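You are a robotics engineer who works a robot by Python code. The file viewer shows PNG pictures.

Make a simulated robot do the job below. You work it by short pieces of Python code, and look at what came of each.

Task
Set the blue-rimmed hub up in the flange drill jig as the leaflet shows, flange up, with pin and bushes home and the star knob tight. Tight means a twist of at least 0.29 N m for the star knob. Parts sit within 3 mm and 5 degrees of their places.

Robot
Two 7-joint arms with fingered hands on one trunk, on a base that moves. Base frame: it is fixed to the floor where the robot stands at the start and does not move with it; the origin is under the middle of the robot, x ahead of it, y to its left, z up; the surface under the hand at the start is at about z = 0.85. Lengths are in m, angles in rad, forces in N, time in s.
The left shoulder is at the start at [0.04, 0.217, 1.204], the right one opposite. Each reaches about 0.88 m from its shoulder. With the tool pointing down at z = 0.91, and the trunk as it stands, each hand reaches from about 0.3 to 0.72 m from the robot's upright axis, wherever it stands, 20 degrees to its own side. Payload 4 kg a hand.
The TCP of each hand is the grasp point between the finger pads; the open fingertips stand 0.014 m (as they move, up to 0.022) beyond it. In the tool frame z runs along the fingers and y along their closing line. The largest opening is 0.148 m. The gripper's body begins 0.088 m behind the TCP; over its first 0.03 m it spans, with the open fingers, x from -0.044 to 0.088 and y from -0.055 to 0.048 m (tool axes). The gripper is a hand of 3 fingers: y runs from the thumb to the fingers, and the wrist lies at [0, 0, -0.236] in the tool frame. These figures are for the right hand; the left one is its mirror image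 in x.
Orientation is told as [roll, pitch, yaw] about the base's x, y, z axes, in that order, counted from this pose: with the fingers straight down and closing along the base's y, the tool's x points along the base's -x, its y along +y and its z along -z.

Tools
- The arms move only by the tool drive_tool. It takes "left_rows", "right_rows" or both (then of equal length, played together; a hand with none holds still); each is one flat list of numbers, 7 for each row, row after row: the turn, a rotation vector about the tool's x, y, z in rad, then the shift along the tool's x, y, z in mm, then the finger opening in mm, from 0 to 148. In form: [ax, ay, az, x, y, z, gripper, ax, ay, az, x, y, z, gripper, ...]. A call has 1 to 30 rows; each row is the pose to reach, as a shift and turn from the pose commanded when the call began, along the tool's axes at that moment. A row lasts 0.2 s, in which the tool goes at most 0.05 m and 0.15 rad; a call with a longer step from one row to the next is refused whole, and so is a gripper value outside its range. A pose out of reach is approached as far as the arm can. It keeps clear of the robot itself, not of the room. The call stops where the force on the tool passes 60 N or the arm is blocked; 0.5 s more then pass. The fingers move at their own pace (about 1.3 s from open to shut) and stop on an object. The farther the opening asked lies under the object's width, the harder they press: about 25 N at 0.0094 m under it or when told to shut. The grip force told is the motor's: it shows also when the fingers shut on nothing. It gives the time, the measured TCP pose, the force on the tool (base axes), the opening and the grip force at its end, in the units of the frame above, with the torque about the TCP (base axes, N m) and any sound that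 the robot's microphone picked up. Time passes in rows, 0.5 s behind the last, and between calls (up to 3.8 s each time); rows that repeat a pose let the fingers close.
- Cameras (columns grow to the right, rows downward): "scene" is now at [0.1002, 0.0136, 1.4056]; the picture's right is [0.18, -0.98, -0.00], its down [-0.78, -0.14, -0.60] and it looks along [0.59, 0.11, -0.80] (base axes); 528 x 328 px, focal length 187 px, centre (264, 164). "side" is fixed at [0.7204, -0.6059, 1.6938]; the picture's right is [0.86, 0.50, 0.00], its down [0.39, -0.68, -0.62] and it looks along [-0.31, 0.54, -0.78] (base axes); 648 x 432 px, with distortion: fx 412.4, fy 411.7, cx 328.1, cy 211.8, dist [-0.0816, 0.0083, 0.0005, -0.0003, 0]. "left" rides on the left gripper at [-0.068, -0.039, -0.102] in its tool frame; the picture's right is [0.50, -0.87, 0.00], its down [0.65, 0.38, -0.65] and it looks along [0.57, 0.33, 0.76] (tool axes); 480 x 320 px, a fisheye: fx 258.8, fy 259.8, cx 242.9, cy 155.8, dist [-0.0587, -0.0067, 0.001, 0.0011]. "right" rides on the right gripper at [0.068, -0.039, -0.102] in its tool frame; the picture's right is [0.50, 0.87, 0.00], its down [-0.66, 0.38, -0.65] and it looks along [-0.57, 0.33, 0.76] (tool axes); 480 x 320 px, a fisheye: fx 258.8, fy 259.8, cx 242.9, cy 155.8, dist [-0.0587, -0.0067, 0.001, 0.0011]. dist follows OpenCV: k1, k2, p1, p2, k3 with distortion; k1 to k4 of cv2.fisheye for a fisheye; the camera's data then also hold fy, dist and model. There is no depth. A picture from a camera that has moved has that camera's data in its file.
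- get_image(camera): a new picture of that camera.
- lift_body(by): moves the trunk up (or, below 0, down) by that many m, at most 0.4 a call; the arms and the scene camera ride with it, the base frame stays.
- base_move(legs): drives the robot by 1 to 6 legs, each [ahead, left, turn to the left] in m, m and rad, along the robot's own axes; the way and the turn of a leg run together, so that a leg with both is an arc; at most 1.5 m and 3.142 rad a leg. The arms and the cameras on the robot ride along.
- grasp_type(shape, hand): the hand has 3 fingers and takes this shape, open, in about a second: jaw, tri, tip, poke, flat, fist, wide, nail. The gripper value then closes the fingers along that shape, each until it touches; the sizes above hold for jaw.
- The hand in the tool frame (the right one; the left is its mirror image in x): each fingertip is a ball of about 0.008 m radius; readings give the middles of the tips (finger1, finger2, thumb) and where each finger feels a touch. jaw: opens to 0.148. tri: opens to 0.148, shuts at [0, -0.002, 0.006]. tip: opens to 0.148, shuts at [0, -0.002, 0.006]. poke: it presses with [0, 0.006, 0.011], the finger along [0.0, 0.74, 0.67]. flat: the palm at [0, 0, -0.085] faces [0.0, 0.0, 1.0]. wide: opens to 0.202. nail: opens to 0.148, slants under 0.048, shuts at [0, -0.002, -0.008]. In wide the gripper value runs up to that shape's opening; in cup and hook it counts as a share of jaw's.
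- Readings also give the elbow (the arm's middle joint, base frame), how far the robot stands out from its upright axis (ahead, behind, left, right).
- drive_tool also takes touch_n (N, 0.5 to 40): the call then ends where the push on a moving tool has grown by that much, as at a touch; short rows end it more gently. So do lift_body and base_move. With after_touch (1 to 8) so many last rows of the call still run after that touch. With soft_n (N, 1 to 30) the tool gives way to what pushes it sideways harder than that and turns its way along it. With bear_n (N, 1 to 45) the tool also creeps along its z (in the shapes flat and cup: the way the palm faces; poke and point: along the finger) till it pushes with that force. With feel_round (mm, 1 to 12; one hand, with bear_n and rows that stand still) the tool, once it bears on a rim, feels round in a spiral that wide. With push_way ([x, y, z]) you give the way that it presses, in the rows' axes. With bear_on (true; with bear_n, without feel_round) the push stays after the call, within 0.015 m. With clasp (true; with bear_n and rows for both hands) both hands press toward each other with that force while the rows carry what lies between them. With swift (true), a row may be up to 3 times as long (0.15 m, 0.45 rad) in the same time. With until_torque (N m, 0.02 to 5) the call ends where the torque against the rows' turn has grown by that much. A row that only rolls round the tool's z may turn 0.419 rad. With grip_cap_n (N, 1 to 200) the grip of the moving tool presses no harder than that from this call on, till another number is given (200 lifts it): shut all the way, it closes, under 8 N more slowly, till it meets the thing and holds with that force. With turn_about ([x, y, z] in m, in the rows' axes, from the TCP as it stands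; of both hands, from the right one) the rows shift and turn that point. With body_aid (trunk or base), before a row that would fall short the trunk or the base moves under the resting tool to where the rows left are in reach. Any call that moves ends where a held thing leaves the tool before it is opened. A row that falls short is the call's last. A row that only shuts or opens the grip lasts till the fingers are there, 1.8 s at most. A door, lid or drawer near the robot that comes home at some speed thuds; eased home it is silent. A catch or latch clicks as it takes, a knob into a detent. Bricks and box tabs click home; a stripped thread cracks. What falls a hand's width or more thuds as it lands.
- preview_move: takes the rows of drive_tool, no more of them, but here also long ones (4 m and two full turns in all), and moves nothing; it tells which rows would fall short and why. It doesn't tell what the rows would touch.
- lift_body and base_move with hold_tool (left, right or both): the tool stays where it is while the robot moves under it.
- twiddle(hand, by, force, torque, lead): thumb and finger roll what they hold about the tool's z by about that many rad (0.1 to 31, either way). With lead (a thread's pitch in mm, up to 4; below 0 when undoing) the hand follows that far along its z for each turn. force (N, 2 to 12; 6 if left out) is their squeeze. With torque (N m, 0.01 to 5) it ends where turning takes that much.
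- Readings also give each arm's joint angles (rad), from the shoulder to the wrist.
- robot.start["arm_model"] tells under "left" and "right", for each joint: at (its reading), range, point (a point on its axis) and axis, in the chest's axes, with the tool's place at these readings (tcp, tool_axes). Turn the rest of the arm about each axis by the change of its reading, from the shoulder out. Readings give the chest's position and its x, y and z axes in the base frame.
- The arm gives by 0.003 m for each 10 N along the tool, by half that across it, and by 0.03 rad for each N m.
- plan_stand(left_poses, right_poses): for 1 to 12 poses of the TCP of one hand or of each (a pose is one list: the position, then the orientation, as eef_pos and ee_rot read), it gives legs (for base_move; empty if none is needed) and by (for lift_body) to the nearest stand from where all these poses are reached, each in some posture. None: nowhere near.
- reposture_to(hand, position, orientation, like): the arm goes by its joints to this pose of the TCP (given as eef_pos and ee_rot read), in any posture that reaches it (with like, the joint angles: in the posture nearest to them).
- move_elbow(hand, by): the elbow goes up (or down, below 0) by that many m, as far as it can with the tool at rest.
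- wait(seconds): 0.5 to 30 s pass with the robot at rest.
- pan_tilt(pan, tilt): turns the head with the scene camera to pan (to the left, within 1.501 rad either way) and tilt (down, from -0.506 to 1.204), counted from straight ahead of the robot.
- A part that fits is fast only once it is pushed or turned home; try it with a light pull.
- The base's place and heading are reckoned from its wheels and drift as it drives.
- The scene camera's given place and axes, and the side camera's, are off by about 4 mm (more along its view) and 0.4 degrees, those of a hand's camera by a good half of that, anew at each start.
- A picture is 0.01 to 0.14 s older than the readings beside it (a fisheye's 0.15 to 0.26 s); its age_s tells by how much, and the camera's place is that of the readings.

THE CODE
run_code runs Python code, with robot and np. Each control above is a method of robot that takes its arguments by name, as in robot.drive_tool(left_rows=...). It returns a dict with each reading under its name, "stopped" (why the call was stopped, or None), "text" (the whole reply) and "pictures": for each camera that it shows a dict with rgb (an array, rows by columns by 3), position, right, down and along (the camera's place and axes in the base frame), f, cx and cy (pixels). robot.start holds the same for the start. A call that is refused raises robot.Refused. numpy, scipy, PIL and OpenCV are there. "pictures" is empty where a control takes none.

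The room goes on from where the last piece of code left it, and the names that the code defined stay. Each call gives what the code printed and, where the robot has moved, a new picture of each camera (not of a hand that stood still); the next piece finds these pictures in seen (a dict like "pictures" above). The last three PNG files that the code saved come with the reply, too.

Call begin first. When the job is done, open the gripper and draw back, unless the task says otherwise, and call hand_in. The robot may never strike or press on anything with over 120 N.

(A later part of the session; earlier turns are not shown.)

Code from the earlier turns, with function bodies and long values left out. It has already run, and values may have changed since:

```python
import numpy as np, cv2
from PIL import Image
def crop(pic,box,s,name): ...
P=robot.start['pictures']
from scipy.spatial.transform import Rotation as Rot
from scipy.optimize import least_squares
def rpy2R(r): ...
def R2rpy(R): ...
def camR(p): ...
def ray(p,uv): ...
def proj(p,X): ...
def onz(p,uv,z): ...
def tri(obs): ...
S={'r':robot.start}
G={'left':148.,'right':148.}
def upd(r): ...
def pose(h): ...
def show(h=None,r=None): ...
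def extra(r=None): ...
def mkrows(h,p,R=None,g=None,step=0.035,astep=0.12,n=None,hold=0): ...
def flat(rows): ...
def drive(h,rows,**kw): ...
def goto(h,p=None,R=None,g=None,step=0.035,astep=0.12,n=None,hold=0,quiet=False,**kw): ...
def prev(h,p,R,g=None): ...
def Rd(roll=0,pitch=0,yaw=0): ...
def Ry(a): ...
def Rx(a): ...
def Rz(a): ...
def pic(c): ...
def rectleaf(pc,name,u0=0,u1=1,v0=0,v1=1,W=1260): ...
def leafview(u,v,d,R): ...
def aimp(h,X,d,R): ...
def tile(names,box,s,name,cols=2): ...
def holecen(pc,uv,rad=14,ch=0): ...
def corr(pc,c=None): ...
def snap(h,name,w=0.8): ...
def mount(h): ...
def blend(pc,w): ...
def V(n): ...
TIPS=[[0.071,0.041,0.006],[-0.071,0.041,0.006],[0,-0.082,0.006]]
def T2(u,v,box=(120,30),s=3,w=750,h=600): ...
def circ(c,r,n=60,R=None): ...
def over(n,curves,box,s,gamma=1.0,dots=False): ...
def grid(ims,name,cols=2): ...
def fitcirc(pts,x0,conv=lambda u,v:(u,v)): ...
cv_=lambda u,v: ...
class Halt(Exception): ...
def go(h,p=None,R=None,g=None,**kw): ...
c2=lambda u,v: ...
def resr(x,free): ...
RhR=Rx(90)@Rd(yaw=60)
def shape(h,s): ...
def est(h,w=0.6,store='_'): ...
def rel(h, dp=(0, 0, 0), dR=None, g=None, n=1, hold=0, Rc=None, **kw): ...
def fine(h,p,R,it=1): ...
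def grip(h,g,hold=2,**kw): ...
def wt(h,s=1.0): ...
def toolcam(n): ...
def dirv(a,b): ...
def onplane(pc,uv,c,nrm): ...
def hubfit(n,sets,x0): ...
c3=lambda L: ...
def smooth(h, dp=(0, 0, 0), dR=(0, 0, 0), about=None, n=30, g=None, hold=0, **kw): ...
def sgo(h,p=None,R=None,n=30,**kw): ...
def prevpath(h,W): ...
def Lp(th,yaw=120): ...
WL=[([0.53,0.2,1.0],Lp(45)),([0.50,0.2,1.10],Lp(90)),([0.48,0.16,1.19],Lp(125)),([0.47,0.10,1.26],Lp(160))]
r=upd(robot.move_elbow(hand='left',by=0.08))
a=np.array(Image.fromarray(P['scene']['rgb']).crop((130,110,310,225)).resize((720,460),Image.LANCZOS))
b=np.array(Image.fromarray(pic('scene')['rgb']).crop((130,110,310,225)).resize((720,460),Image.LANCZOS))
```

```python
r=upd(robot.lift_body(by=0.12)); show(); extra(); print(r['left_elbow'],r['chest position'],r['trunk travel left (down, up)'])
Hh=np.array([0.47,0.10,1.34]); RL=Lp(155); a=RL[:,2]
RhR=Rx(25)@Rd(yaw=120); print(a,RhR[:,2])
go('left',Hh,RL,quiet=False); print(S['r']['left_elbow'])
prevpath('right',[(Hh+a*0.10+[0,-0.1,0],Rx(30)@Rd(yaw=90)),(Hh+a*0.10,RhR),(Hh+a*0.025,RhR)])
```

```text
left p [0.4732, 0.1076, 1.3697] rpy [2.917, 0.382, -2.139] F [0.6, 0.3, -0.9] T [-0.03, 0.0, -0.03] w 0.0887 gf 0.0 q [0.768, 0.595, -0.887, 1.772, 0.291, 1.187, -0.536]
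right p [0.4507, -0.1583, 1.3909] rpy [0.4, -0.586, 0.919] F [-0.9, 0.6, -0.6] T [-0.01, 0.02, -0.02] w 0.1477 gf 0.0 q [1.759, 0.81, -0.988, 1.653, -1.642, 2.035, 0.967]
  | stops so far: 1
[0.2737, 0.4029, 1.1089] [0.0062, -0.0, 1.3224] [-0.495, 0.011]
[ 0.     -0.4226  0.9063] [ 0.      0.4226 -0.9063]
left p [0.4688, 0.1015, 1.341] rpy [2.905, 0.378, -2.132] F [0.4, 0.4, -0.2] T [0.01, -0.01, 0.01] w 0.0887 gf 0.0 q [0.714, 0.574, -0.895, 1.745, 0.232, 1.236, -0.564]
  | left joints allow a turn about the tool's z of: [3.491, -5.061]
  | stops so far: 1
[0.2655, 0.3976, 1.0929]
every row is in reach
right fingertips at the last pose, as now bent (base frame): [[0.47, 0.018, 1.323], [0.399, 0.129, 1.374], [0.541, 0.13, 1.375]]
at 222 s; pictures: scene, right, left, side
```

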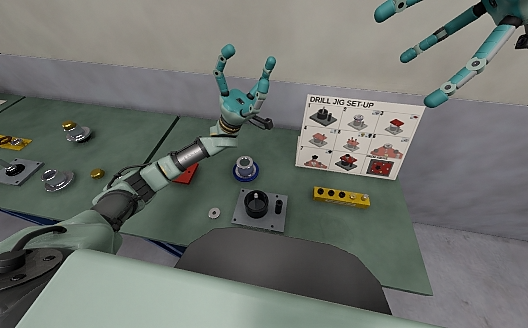

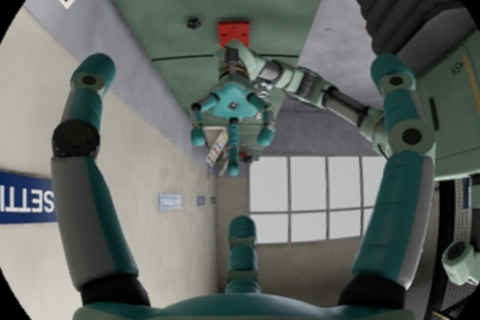

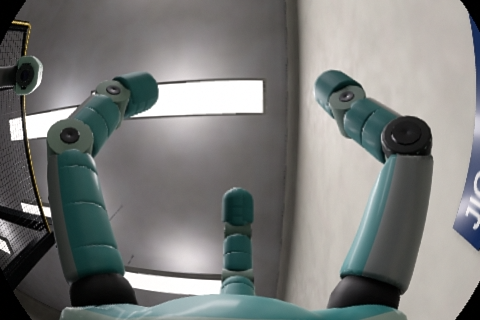

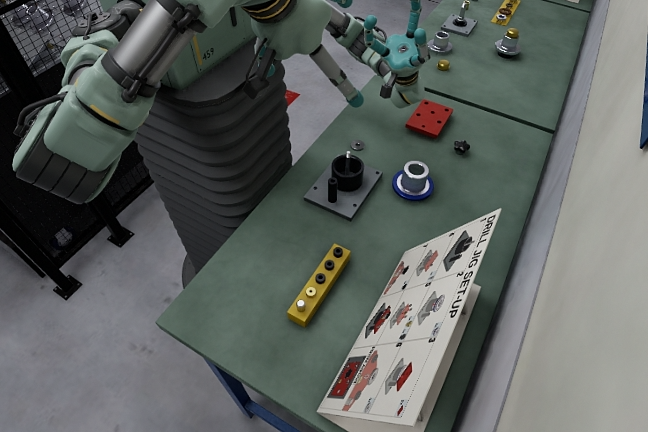

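```python
for th in (165,172):
    a=Lp(th)[:,2]; R_=Rx(180-th)@Rd(yaw=120); H_=np.array([0.47,0.08,1.33])
    prevpath('right',[(H_+a*0.08+[0,-0.1,0],Rx(20)@Rd(yaw=90)),(H_+a*0.08,R_),(H_+a*0.025,R_)])
    prevpath('left',[(H_,Lp(th))])
for p,R in [([0.48,0.16,1.25],Lp(125)),([0.50,0.2,1.14],Lp(90)),([0.53,0.2,1.04],Lp(45)),([0.54,0.19,0.99],Lp(0))]:
    go('left',p,R); r=S['r']; print(r['left_eef_pos'],r['left_joint angles'],r['left_elbow'],r['chest position'])
go('left',[0.541,0.174,0.96],Lp(0)); snap('left','t1')
grid([over('t1',[circ([0.541,0.174,0.923],0.0325),circ([0.541,0.174,0.923],0.0219),circ([0.541,0.174,0.868],0.0445)],(120,0,360,200),4)],'a.png',1)
```

```text
every row is in reach
right fingertips at the last pose, as now bent (base frame): [[0.47, -0.004, 1.327], [0.399, 0.115, 1.359], [0.541, 0.115, 1.359]]
every row is in reach
left fingertips at the last pose, as now bent (base frame): [[0.424, 0.054, 1.33], [0.47, 0.129, 1.35], [0.515, 0.054, 1.33]]
every row is in reach
right fingertips at the last pose, as now bent (base frame): [[0.47, -0.003, 1.337], [0.399, 0.118, 1.354], [0.541, 0.118, 1.355]]
every row is in reach
left fingertips at the last pose, as now bent (base frame): [[0.424, 0.054, 1.333], [0.47, 0.131, 1.344], [0.515, 0.054, 1.333]]
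[0.4796, 0.1603, 1.2487] [0.808, 0.883, -1.054, 1.567, -0.12, 1.4, -0.33] [0.2302, 0.4835, 1.1603] [0.0049, 0.001, 1.3224]
[0.5007, 0.2015, 1.1408] [1.012, 0.995, -1.278, 1.379, -0.574, 1.431, -0.141] [0.2312, 0.5082, 1.215] [0.0061, 0.0004, 1.3255]
[0.5312, 0.1986, 1.0398] [1.407, 0.913, -1.677, 1.48, -1.192, 1.154, 0.457] [0.2804, 0.4885, 1.2814] [0.0072, 0.0001, 1.324]
[0.5409, 0.188, 0.9921] [1.691, 0.536, -2.086, 1.559, -1.822, 1.319, 1.122] [0.3661, 0.3795, 1.3487] [0.0068, 0.0001, 1.3227]
at 230 s; pictures: scene, left, side, a.png
```

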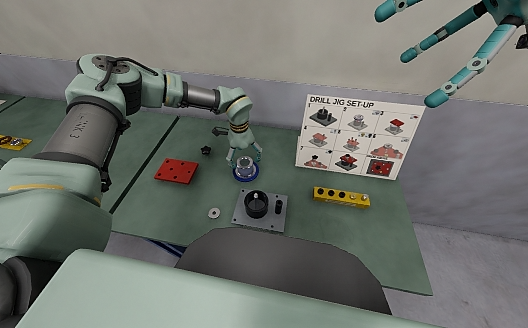

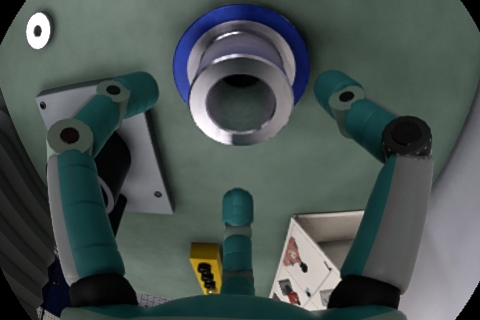

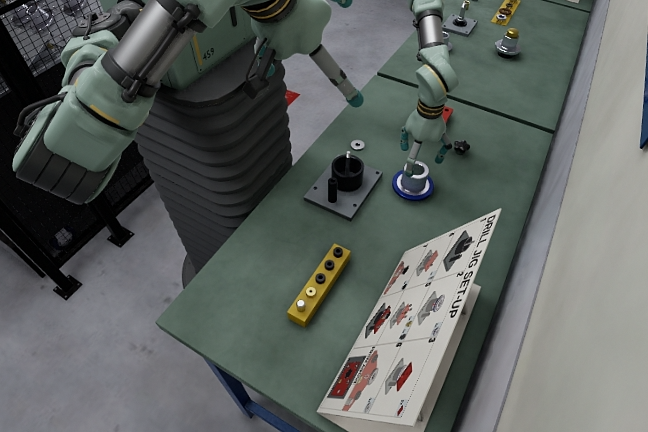

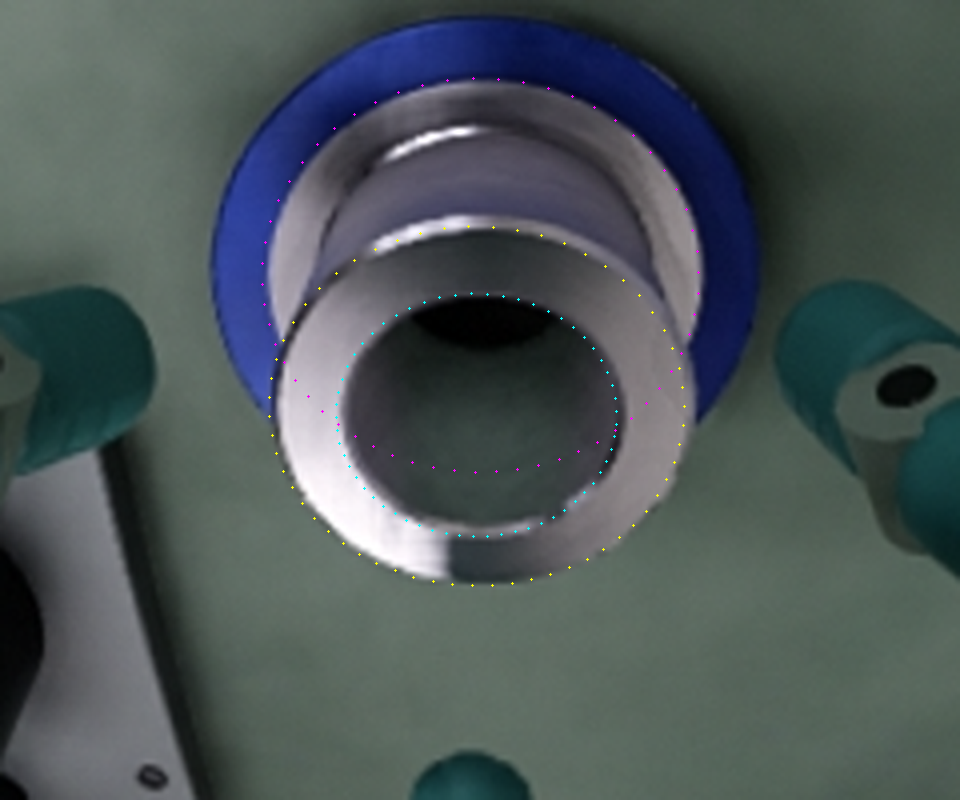

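```python
HUB=np.array([0.542,0.174])
fine('left',[*HUB,0.935],Lp(0))
rel('left',[0,0,-0.048],n=5,touch_n=4); show('left'); extra()
fine('left',[*HUB,0.887],Lp(0))
grip('left',72); grip('left',0); snap('left','m0')
smooth('left',[0,0,0.010],n=15); wt('left'); snap('left','m1')
for i in range(2):
    rel('left',[0,0,0.010],n=1,hold=1); rel('left',[0,0,-0.010],n=1,hold=1)
wt('left'); snap('left','m2'); extra()
tile(['m0','m1','m2'],(120,0,360,260),2,'a.png',3)
```

```text
left fine err mm [-0.4395  1.244   0.6425] deg [ 0.4523 -0.1884  0.0582]
left p [0.5391, 0.1761, 0.887] rpy [-0.007, -0.007, 2.096] F [1.5, 0.5, 0.0] T [0.0, 0.02, -0.03] w 0.0887 gf 0.1 q [1.473, 0.445, -2.091, 1.395, -1.899, 1.18, 1.18]
  | left joints allow a turn about the tool's z of: [4.189, -1.92]
  | stops so far: 1
left fine err mm [ 1.8161 -0.3776  0.1727] deg [ 0.0462 -0.2817 -0.4382]
left p [0.5438, 0.1743, 0.8866] rpy [-0.006, 0.002, 2.087] F [0.1, 0.2, -0.5] T [0.0, 0.04, 0.02] w 0.0718 gf 0.0 q [1.47, 0.443, -2.086, 1.382, -1.89, 1.176, 1.159]
  tips [[-0.0386, 0.0222, 0.0059], [0.0385, 0.0223, 0.0063], [0.0001, -0.0435, 0.0062]]
  | left_mean force: [-0.34, -0.01, 0.1]
  | right_mean force: [-0.01, -0.12, 0.08]
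  | left joints allow a turn about the tool's z of: [4.189, -1.92]
  | stops so far: 1
left p [0.5437, 0.1744, 0.886] rpy [-0.006, 0.002, 2.087] F [-0.3, 0.2, -0.3] T [0.01, 0.03, 0.03] w 0.0614 gf 25.1 q [1.47, 0.443, -2.086, 1.382, -1.89, 1.175, 1.159]
  tips [[-0.0342, 0.0196, 0.0047], [0.0329, 0.0187, 0.0048], [-0.0003, -0.036, 0.0048]]
  | left_mean force: [0.22, -0.04, 0.06]
  | left_touch: [[-0.0302, 0.0173, 0.0052], [0.0285, 0.0168, 0.0051], [0.0003, -0.0319, 0.0046]]
  | right_mean force: [0.08, 0.13, 0.01]
  | left joints allow a turn about the tool's z of: [4.189, -1.92]
  | stops so far: 1
left p [0.5432, 0.1743, 0.8914] meanF [0.21, -0.05, -17.54] T [-0.01, 0.0, 0.0] w 0.0614 gf 24.9
left p [0.5439, 0.1748, 0.8982] meanF [-0.05, 0.07, -17.45] T [0.0, -0.03, 0.02] w 0.0614 gf 25.0
  | left_mean force: [-0.04, -0.19, -17.95]
  | left_touch: [[-0.0301, 0.0174, 0.0045], [0.0281, 0.0171, 0.0048], [0.0005, -0.0318, 0.0048]]
  | right_mean force: [-0.08, 0.2, -0.55]
  | stops so far: 1
at 250 s; pictures: scene, left, side, a.png
```

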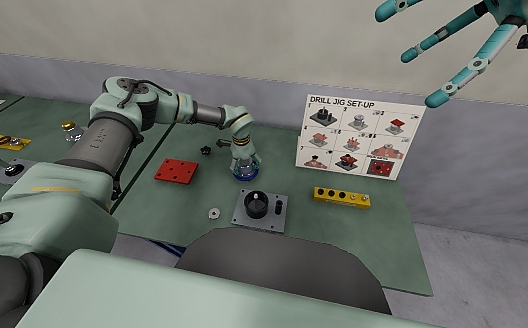

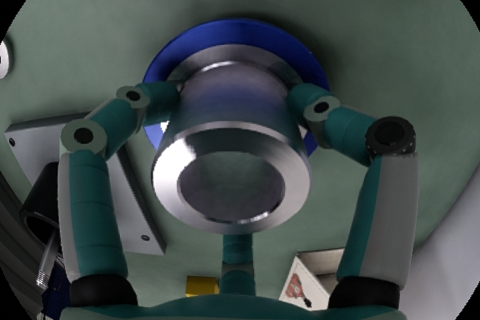

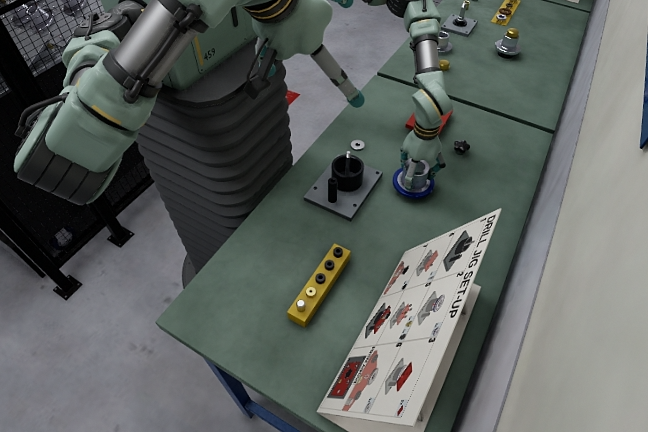

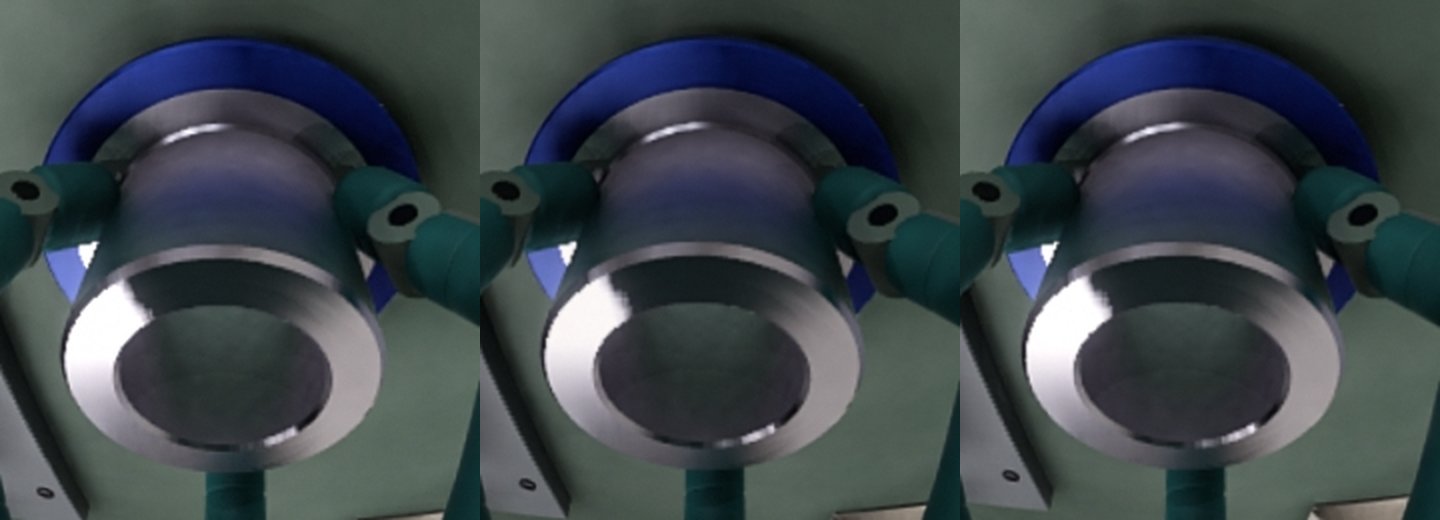

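```python
def bore_c(n):
    return None
def stage(p,th,name,n=25):
    sgo('left',p,Lp(th),n=n); snap('left',name); r=S['r']; print(th,r['left_eef_pos'],r['left_mean force'],r['left_torque'],r['left_width'],r['left_gripper_force'],r['left_elbow'],r.get('left_touch'))
    if r['left_mean force'][2]>-15: raise Halt('load')
stage([0.54,0.19,0.935],30,'m3')
stage([0.53,0.20,0.985],60,'m4')
tile(['m2','m3','m4'],(120,0,360,260),2,'a.png',3)
```

```text
30 [0.5396, 0.1914, 0.9338] [0.13, -0.13, -17.46] [0.08, -0.05, -0.02] 0.0607 25.2 [0.315, 0.447, 1.2508] [[-0.0306, 0.0168, 0.0056], [0.0277, 0.0158, 0.0046], [0.0003, -0.0315, 0.0052]]
60 [0.5295, 0.1987, 0.9844] [0.19, 0.46, -17.28] [0.19, -0.04, -0.01] 0.061 25.1 [0.2739, 0.4742, 1.2059] [[-0.0308, 0.0171, 0.0064], [0.0281, 0.0145, 0.0055], [0.0004, -0.0333, 0.0054]]
at 264 s; pictures: scene, left, side, a.png
```

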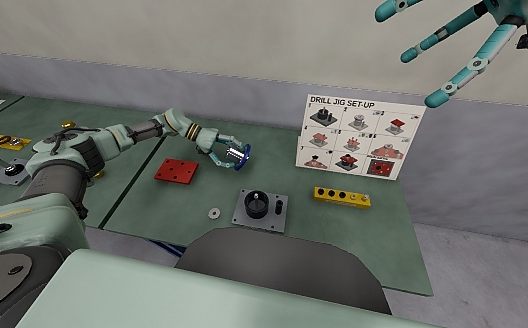

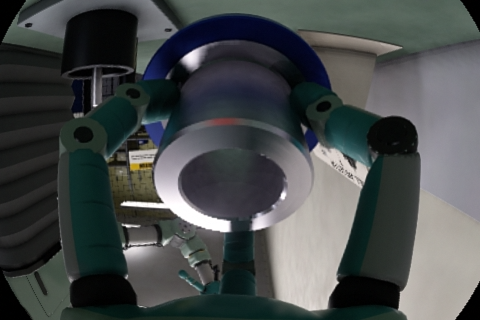

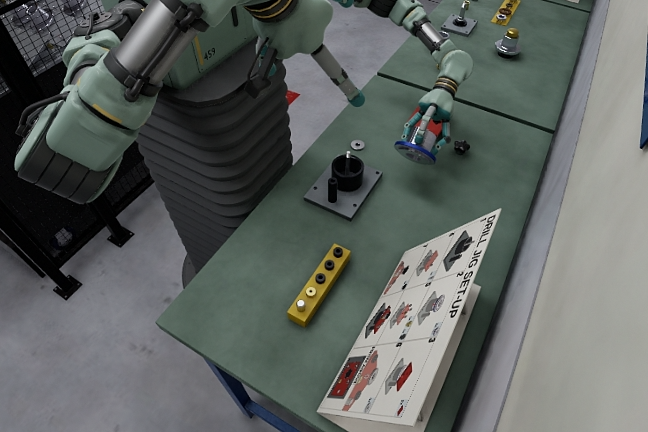

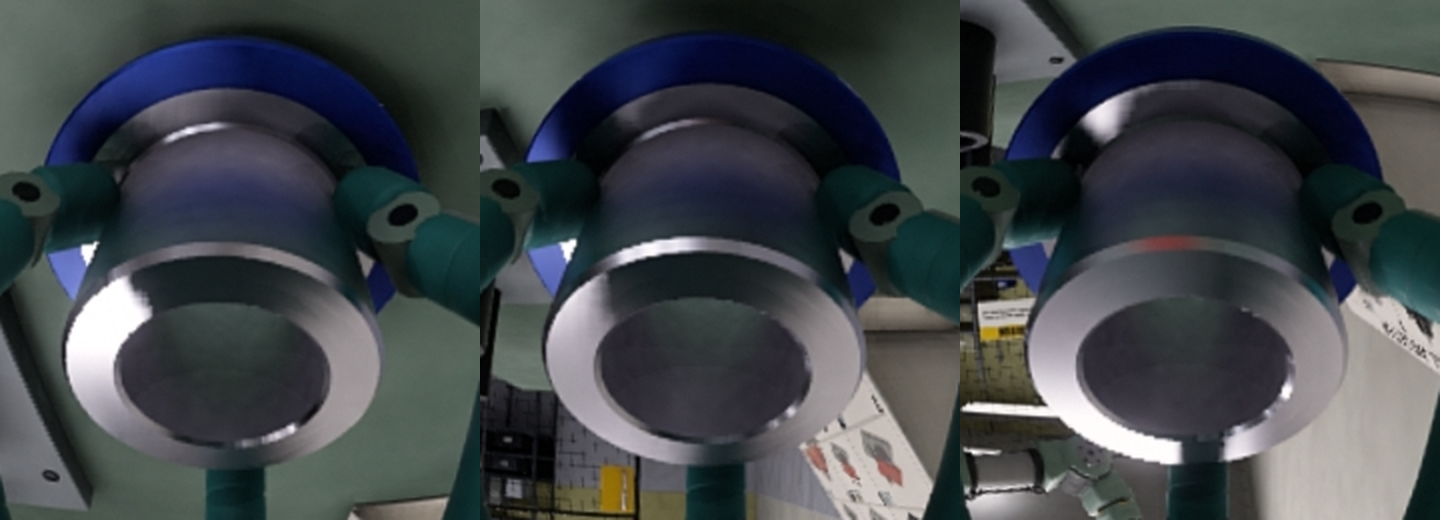

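```python
stage([0.51,0.20,1.08],90,'m5')
stage([0.49,0.17,1.21],125,'m6',n=30)
stage([0.47,0.09,1.33],170,'m7',n=30); show('left'); extra()
tile(['m5','m6','m7'],(120,0,360,260),2,'a.png',3)
```

```text
90 [0.5098, 0.2, 1.0814] [-0.04, 0.33, -17.48] [0.2, -0.05, -0.01] 0.061 24.8 [0.2415, 0.4846, 1.1833] [[-0.031, 0.0173, 0.0057], [0.0271, 0.0137, 0.0053], [-0.0001, -0.0328, 0.0054]]
125 [0.4909, 0.1694, 1.2094] [0.2, -0.04, -17.42] [0.19, -0.06, -0.01] 0.0611 25.6 [0.2313, 0.4654, 1.1406] [[-0.0315, 0.0166, 0.005], [0.0266, 0.0154, 0.005], [0.0006, -0.0325, 0.0048]]
170 [0.4695, 0.0905, 1.3307] [0.08, 0.28, -17.69] [0.0, -0.04, 0.03] 0.0621 24.7 [0.2635, 0.3212, 1.054] [[-0.0316, 0.0176, 0.0055], [0.0281, 0.0159, 0.0046], [0.0006, -0.0322, 0.0045]]
left p [0.4695, 0.0905, 1.3307] rpy [3.055, 0.151, -2.096] F [-0.1, 0.2, -17.5] T [0.0, -0.04, 0.03] w 0.0621 gf 24.7 q [0.623, 0.346, -0.812, 1.642, 0.152, 1.408, -0.658]
  | left_mean force: [0.08, 0.28, -17.69]
  | left_touch: [[-0.0316, 0.0176, 0.0055], [0.0281, 0.0159, 0.0046], [0.0006, -0.0322, 0.0045]]
  | right_mean force: [-0.07, -0.17, -0.05]
  | stops so far: 1
at 286 s; pictures: scene, left, side, a.png
```

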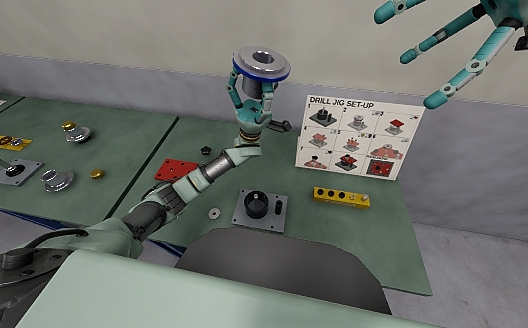

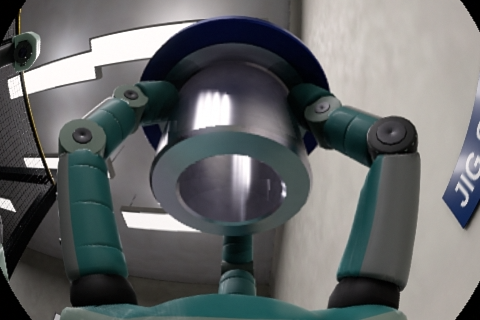

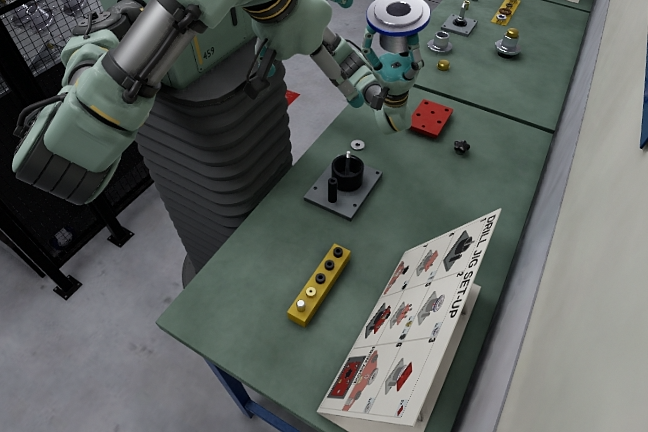

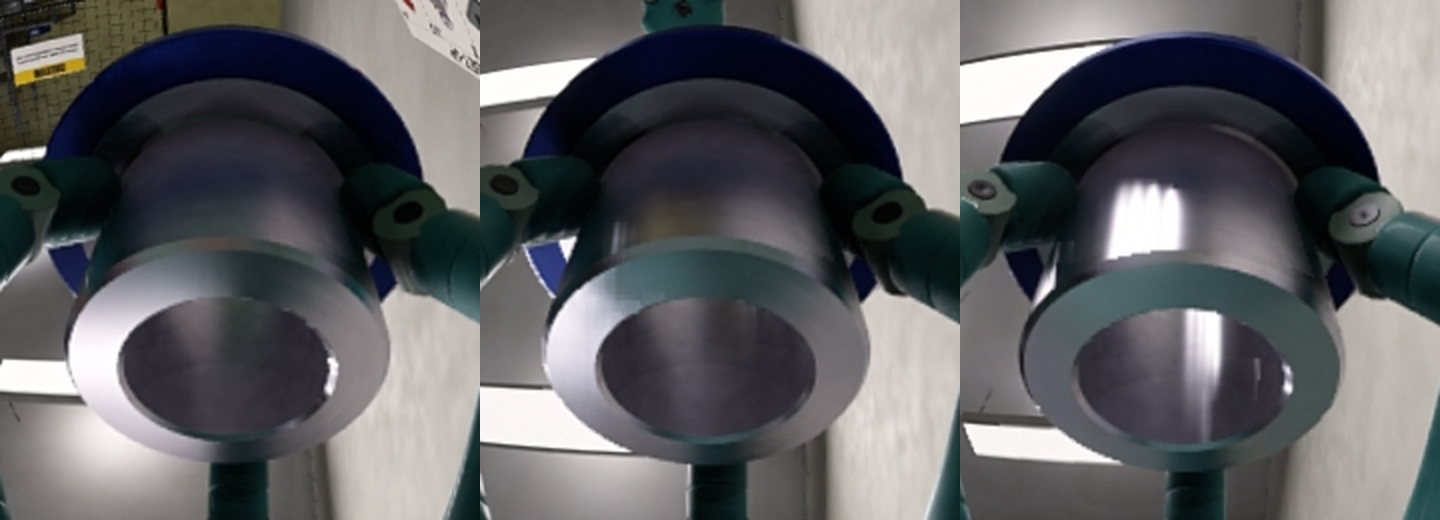

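```python
pL,RLm=est('left',store='m8'); aL=RLm[:,2]
x=None
Fu=pL+aL*0.018; print(pL,aL,Fu)
R=Rx(40)@Rd(yaw=60); p=aimp('right',Fu,0.27,R); print(p,[np.linalg.norm(p+R@np.array(t)-Fu) for t in TIPS])
go('right',p,R,quiet=False); snap('right','n0')
Rp=RLm
cv=[circ(pL+aL*0.018,0.0575,R=RLm),circ(pL+aL*0.028,0.0575,R=RLm),circ(pL+aL*0.033,0.045,R=RLm),circ(pL+aL*0.033,0.0219,R=RLm),circ(pL-aL*0.037,0.0325,R=RLm)]
grid([over('n0',[],(160,100,330,220),7),over('n0',cv,(160,100,330,220),7)],'a.png',1)
```

```text
[0.4693 0.091  1.3292] [-0.0001 -0.1731  0.9849] [0.4693 0.0879 1.3469]
[ 0.4698 -0.0546  1.362 ] [np.float64(0.18479247820190084), np.float64(0.09875555680568056), np.float64(0.18514064923727588)]
right p [0.4688, -0.0541, 1.3628] rpy [0.397, -0.589, 0.923] F [0.6, -0.9, 0.4] T [0.02, -0.03, -0.01] w 0.1477 gf 0.0 q [1.695, 0.597, -0.993, 1.696, -1.712, 1.854, 1.206]
  | left_touch: [[-0.0313, 0.0183, 0.0049], [0.028, 0.0158, 0.0052], [0.0, -0.0319, 0.0047]]
  | right joints allow a turn about the tool's z of: [2.269, -4.189]
  | stops so far: 1
at 289 s; pictures: scene, right, side, a.png
```

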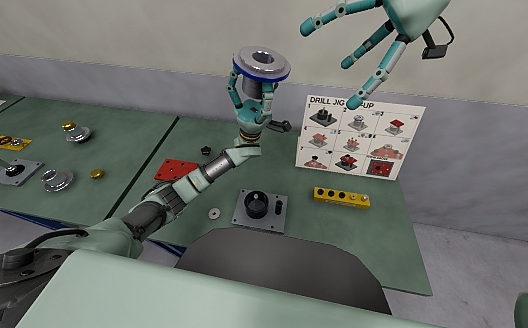

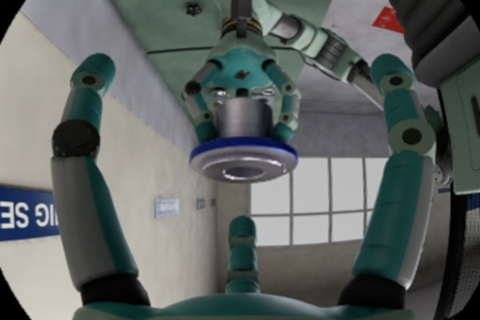

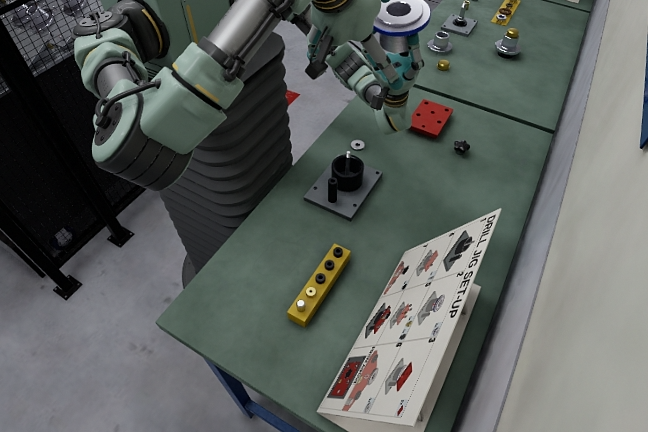

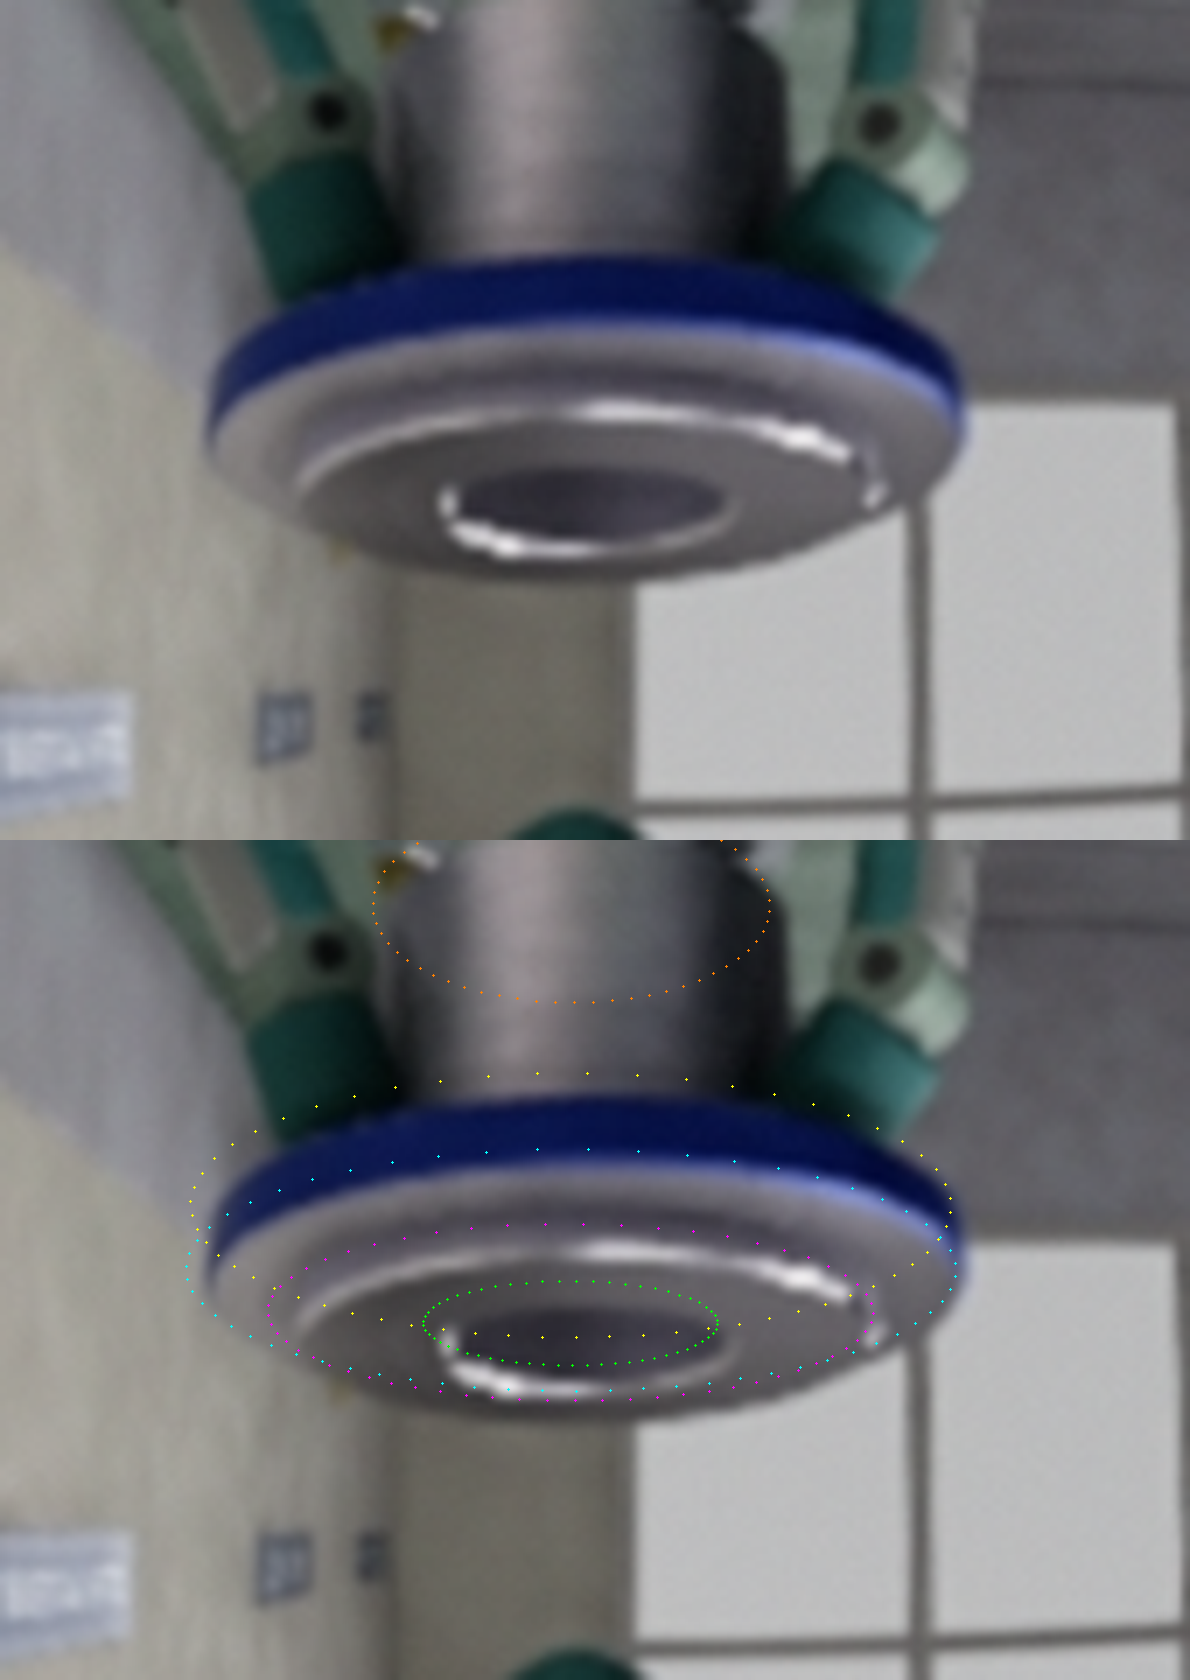

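```python
RhR=Rx(10)@Rd(yaw=120); print(RhR[:,2],aL)
face=pL+aL*0.035+np.array([-0.002,0,0])
go('right',[0.47,-0.075,1.43],Rx(32)@Rd(yaw=70),step=0.025)
go('right',face+aL*0.065+[0,-0.04,0],Rx(18)@Rd(yaw=100),step=0.025,g=108)
go('right',face+aL*0.045,RhR,step=0.02,quiet=False); snap('right','n1'); print(S['r']['right_fingertips'])
cv=[circ(face-aL*0.007,0.0565,R=RLm),circ(face,0.043,R=RLm),circ(face,0.0219,R=RLm)]
a_=over('n1',cv,(120,0,360,200),4)
b_=np.array(Image.fromarray(pic('scene')['rgb']).crop((200,0,340,117)).resize((960,800),Image.LANCZOS))
grid([a_,b_],'a.png',2)
```

```text
[ 0.      0.1736 -0.9848] [-0.0001 -0.1731  0.9849]
right p [0.4669, 0.0772, 1.4088] rpy [-0.09, -0.15, 2.101] F [-0.6, -0.2, 0.0] T [-0.02, 0.0, -0.04] w 0.1077 gf 0.1 q [2.171, 0.021, -1.463, 1.1, -1.778, 2.19, -0.077]
  | left_touch: [[-0.0307, 0.0186, 0.0044], [0.0271, 0.0164, 0.0059], [0.0001, -0.0325, 0.004]]
  | right joints allow a turn about the tool's z of: [3.491, -2.793]
  | stops so far: 1
[[0.0537, 0.0313, 0.0058], [-0.0538, 0.0316, 0.0062], [-0.0007, -0.0618, 0.0051]]
at 295 s; pictures: scene, right, side, a.png
```

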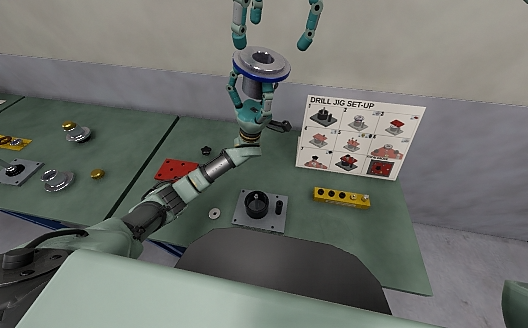

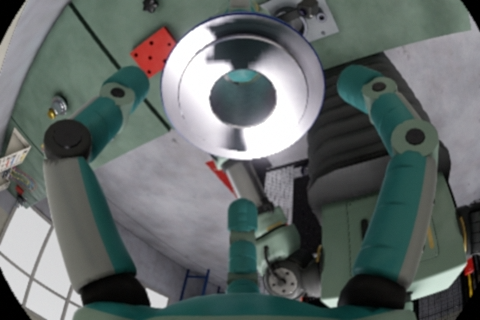

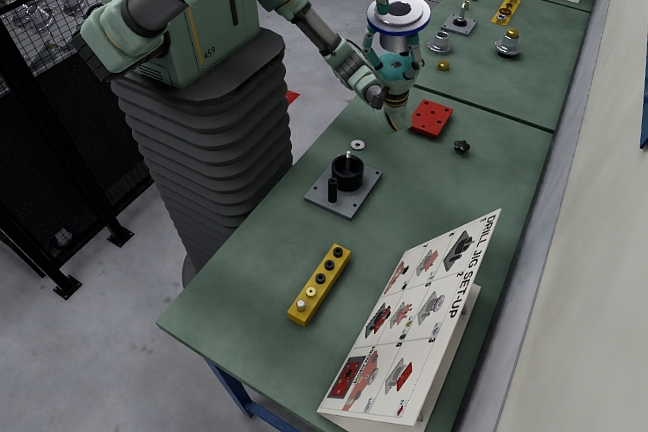

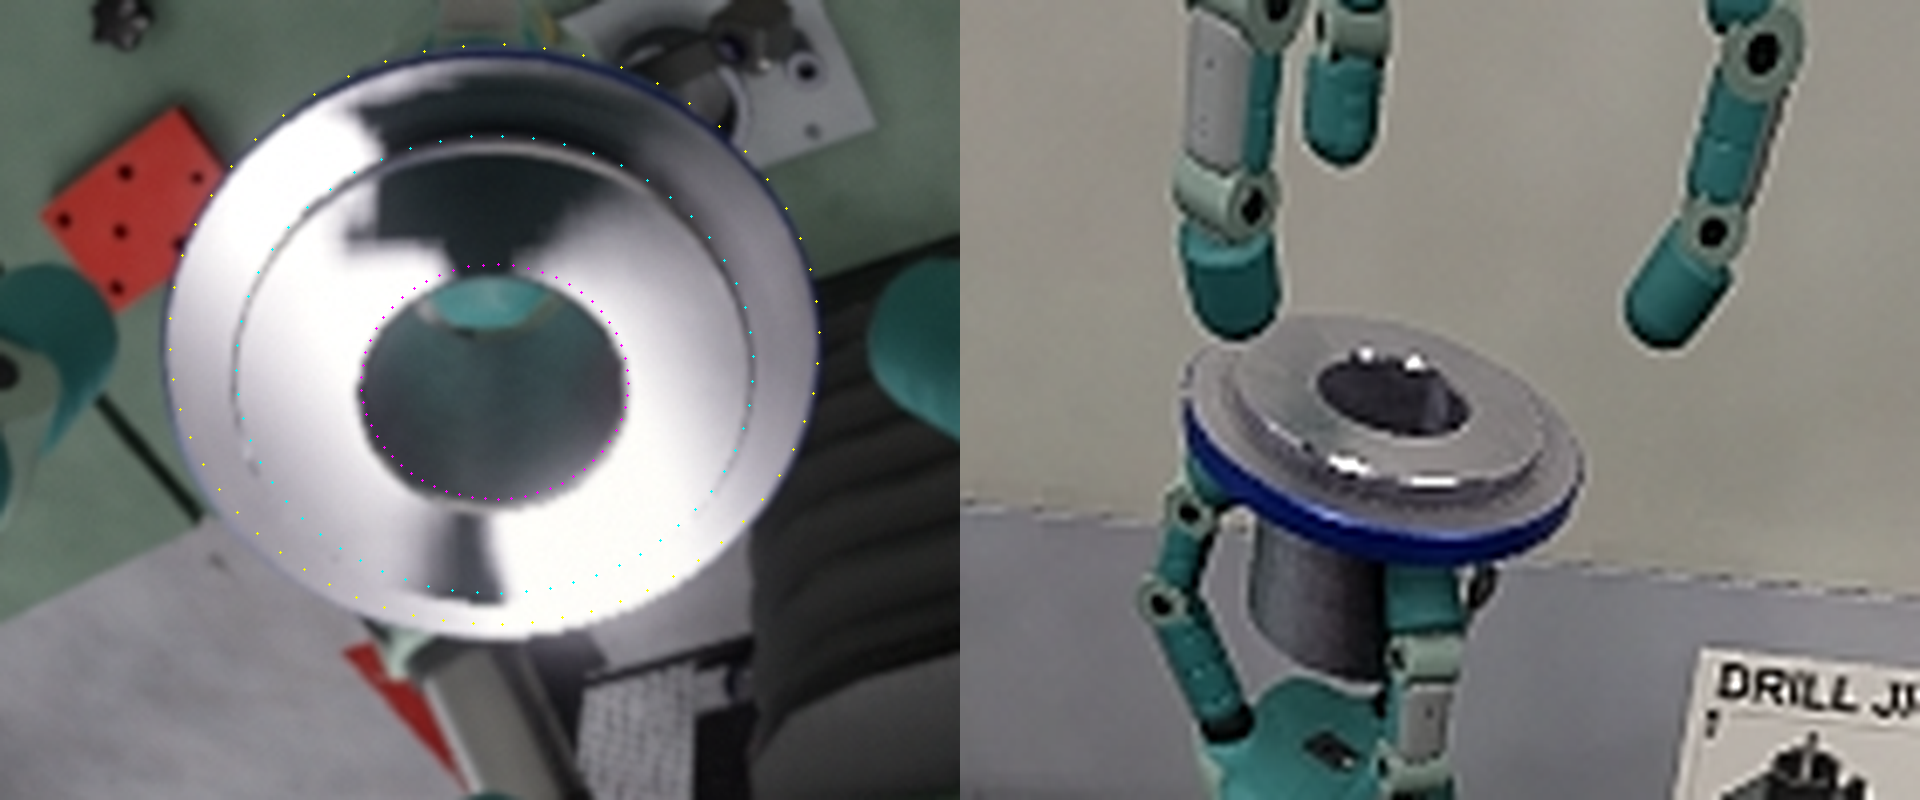

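```python
def px(u,v,box,s): return ((u+.5)/s-.5+box[0],(v+.5)/s-.5+box[1])
def fitring(obs,x0,nrm):
    def f(x): return [np.linalg.norm(onplane(V(n),uv,x[:3],nrm)-x[:3])-x[3] for n,L in obs for uv in L]
    s=least_squares(f,x0,x_scale=0.001); print(s.x,np.abs(s.fun).max()*1000); return s.x
fb=fitring([('n0',[px(u,v,(160,100),7) for u,v in [(440,505),(737,508),(590,466),(590,556)]]),('n1',[px(u,v,(120,0),4) for u,v in [(358,395),(630,392),(493,275),(493,513)]])],[*face,0.0219],aL)
print((fb[:3]-face)*1000); face=fb[:3].copy()
fine('right',face+aL*0.03,RhR)
grip('right',52)
rel('right',-aL*0.024,n=16,touch_n=2); show('right'); extra(); pe,Re=est('right'); print('TCP above face',(pe-face)@aL, pose('left')[0]-pL)
rel('right',aL*0.008,n=2); grip('right',140)
```

```text
[0.4665 0.0851 1.366  0.0228] 1.9871884708880203
[-0.8308  0.1751  2.3994]
right fine err mm [ 3.0285  0.4546 -0.2074] deg [ 0.0107 -0.083   0.3598]
right p [0.4696, 0.0797, 1.3952] rpy [-0.09, -0.151, 2.106] F [-0.8, -0.8, 0.8] T [0.0, 0.02, -0.01] w 0.0523 gf 0.1 q [2.143, 0.023, -1.459, 1.124, -1.782, 2.162, -0.052]
  tips [[0.0292, 0.0169, 0.0063], [-0.0283, 0.0157, 0.0061], [0.0, -0.0343, 0.006]]
  | left_mean force: [0.01, 0.09, -17.39]
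  | left_touch: [[-0.0312, 0.018, 0.0048], [0.0279, 0.0166, 0.005], [0.0, -0.0316, 0.0038]]
  | right_mean force: [0.17, -0.06, -0.03]
  | right joints allow a turn about the tool's z of: [3.491, -2.793]
  | stops so far: 1
right p [0.4688, 0.0829, 1.3792] rpy [-0.09, -0.151, 2.106] F [-0.9, -0.1, 1.7] T [0.05, -0.02, 0.01] w 0.0518 gf 0.1 q [2.11, 0.031, -1.445, 1.18, -1.787, 2.124, 0.007]
STOPPED: stopped in row 13 (right hand): the force on the tool changed by as much as was asked; the commanded pose now lies on the row's line, as far along as the tool got
  | left_touch: [[-0.0309, 0.0173, 0.0052], [0.0277, 0.0156, 0.005], [-0.0008, -0.0315, 0.0042]]
  | right_touch: [-, -, [-0.0022, -0.0373, 0.0142]]
  | right joints allow a turn about the tool's z of: [3.142, -2.967]
  | stops so far: 1
  | stopped in row 13 (right hand): the force on the tool changed by as much as was asked; the commanded pose now lies on the row's line, as far along as the tool got
TCP above face 0.013426371677355293 [-0.0003  0.0023  0.0004]
right p [0.4694, 0.0829, 1.3869] rpy [-0.09, -0.151, 2.106] F [-0.8, 0.6, 0.0] T [0.02, 0.0, 0.0] w 0.1386 gf 0.0 q [2.128, 0.026, -1.454, 1.15, -1.782, 2.142, -0.023]
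  tips [[0.0672, 0.0396, 0.0059], [-0.0663, 0.0388, 0.0065], [0.0001, -0.0784, 0.0057]]
  | left_mean force: [-0.01, 0.18, -17.62]
  | left_touch: [[-0.0311, 0.0177, 0.0053], [0.0283, 0.0161, 0.0049], [-0.0004, -0.0317, 0.0054]]
  | right_mean force: [-0.16, -0.07, -0.11]
  | right joints allow a turn about the tool's z of: [3.142, -2.967]
  | stops so far: 1
at 305 s; pictures: scene, right, side
```

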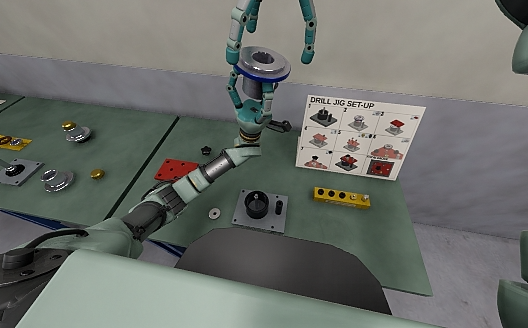

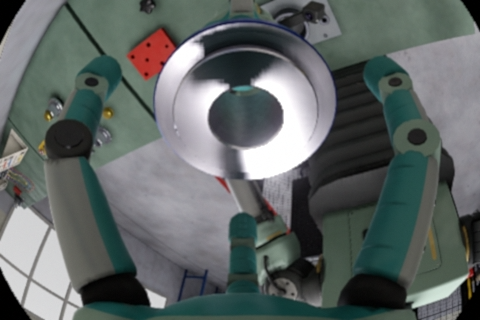

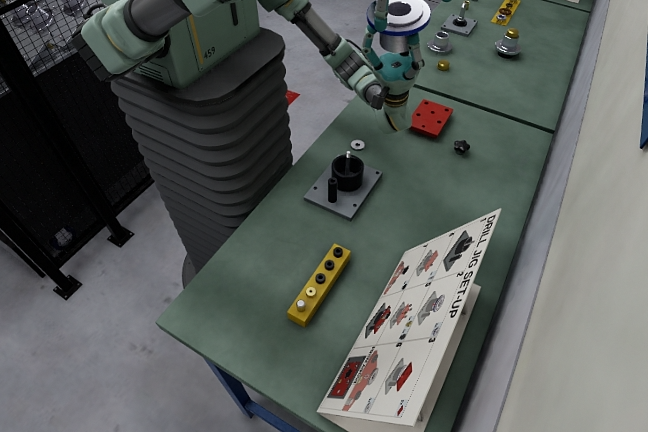

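```python
tgt=face-aL*0.018
pe,Re=est('right'); rel('right',tgt-pe,Rot.from_matrix(RhR@Re.T).as_rotvec(),n=8,touch_n=3); show('right'); extra()
pe,Re=est('right',store='n2'); print((pe-tgt)*1000)
grip('right',116); snap('right','n3')
a_=over('n3',[circ(face,0.0219,R=RLm),circ(face-aL*0.007,0.0565,R=RLm)],(90,40,390,290),3)
b_=np.array(Image.fromarray(pic('scene')['rgb']).crop((200,10,340,127)).resize((900,750),Image.LANCZOS))
grid([a_,b_],'a.png',2)
```

```text
right p [0.4663, 0.0871, 1.3484] rpy [-0.086, -0.151, 2.099] F [0.7, 0.4, 0.6] T [0.01, -0.01, -0.03] w 0.1386 gf 0.2 q [2.049, 0.045, -1.436, 1.271, -1.803, 2.063, 0.108]
  | left_touch: [[-0.0308, 0.018, 0.0052], [0.0279, 0.0164, 0.0052], [-0.0003, -0.0323, 0.005]]
  | right joints allow a turn about the tool's z of: [3.316, -2.967]
  | stops so far: 1
[-0.3834 -0.7413  0.1296]
right p [0.4663, 0.0874, 1.3483] rpy [-0.086, -0.151, 2.099] F [0.1, 0.5, -0.2] T [0.01, 0.04, 0.01] w 0.1167 gf 0.0 q [2.049, 0.045, -1.436, 1.271, -1.803, 2.063, 0.106]
  tips [[0.0575, 0.0331, 0.0056], [-0.0573, 0.0324, 0.0062], [0.0002, -0.0656, 0.0061]]
  | left_mean force: [-0.12, -0.23, -17.4]
  | left_touch: [[-0.0305, 0.0177, 0.0054], [0.0283, 0.0162, 0.005], [-0.001, -0.0316, 0.0054]]
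  | right_mean force: [0.17, 0.08, -0.1]
  | right joints allow a turn about the tool's z of: [3.316, -2.967]
  | stops so far: 1
at 311 s; pictures: scene, right, side, a.png
```

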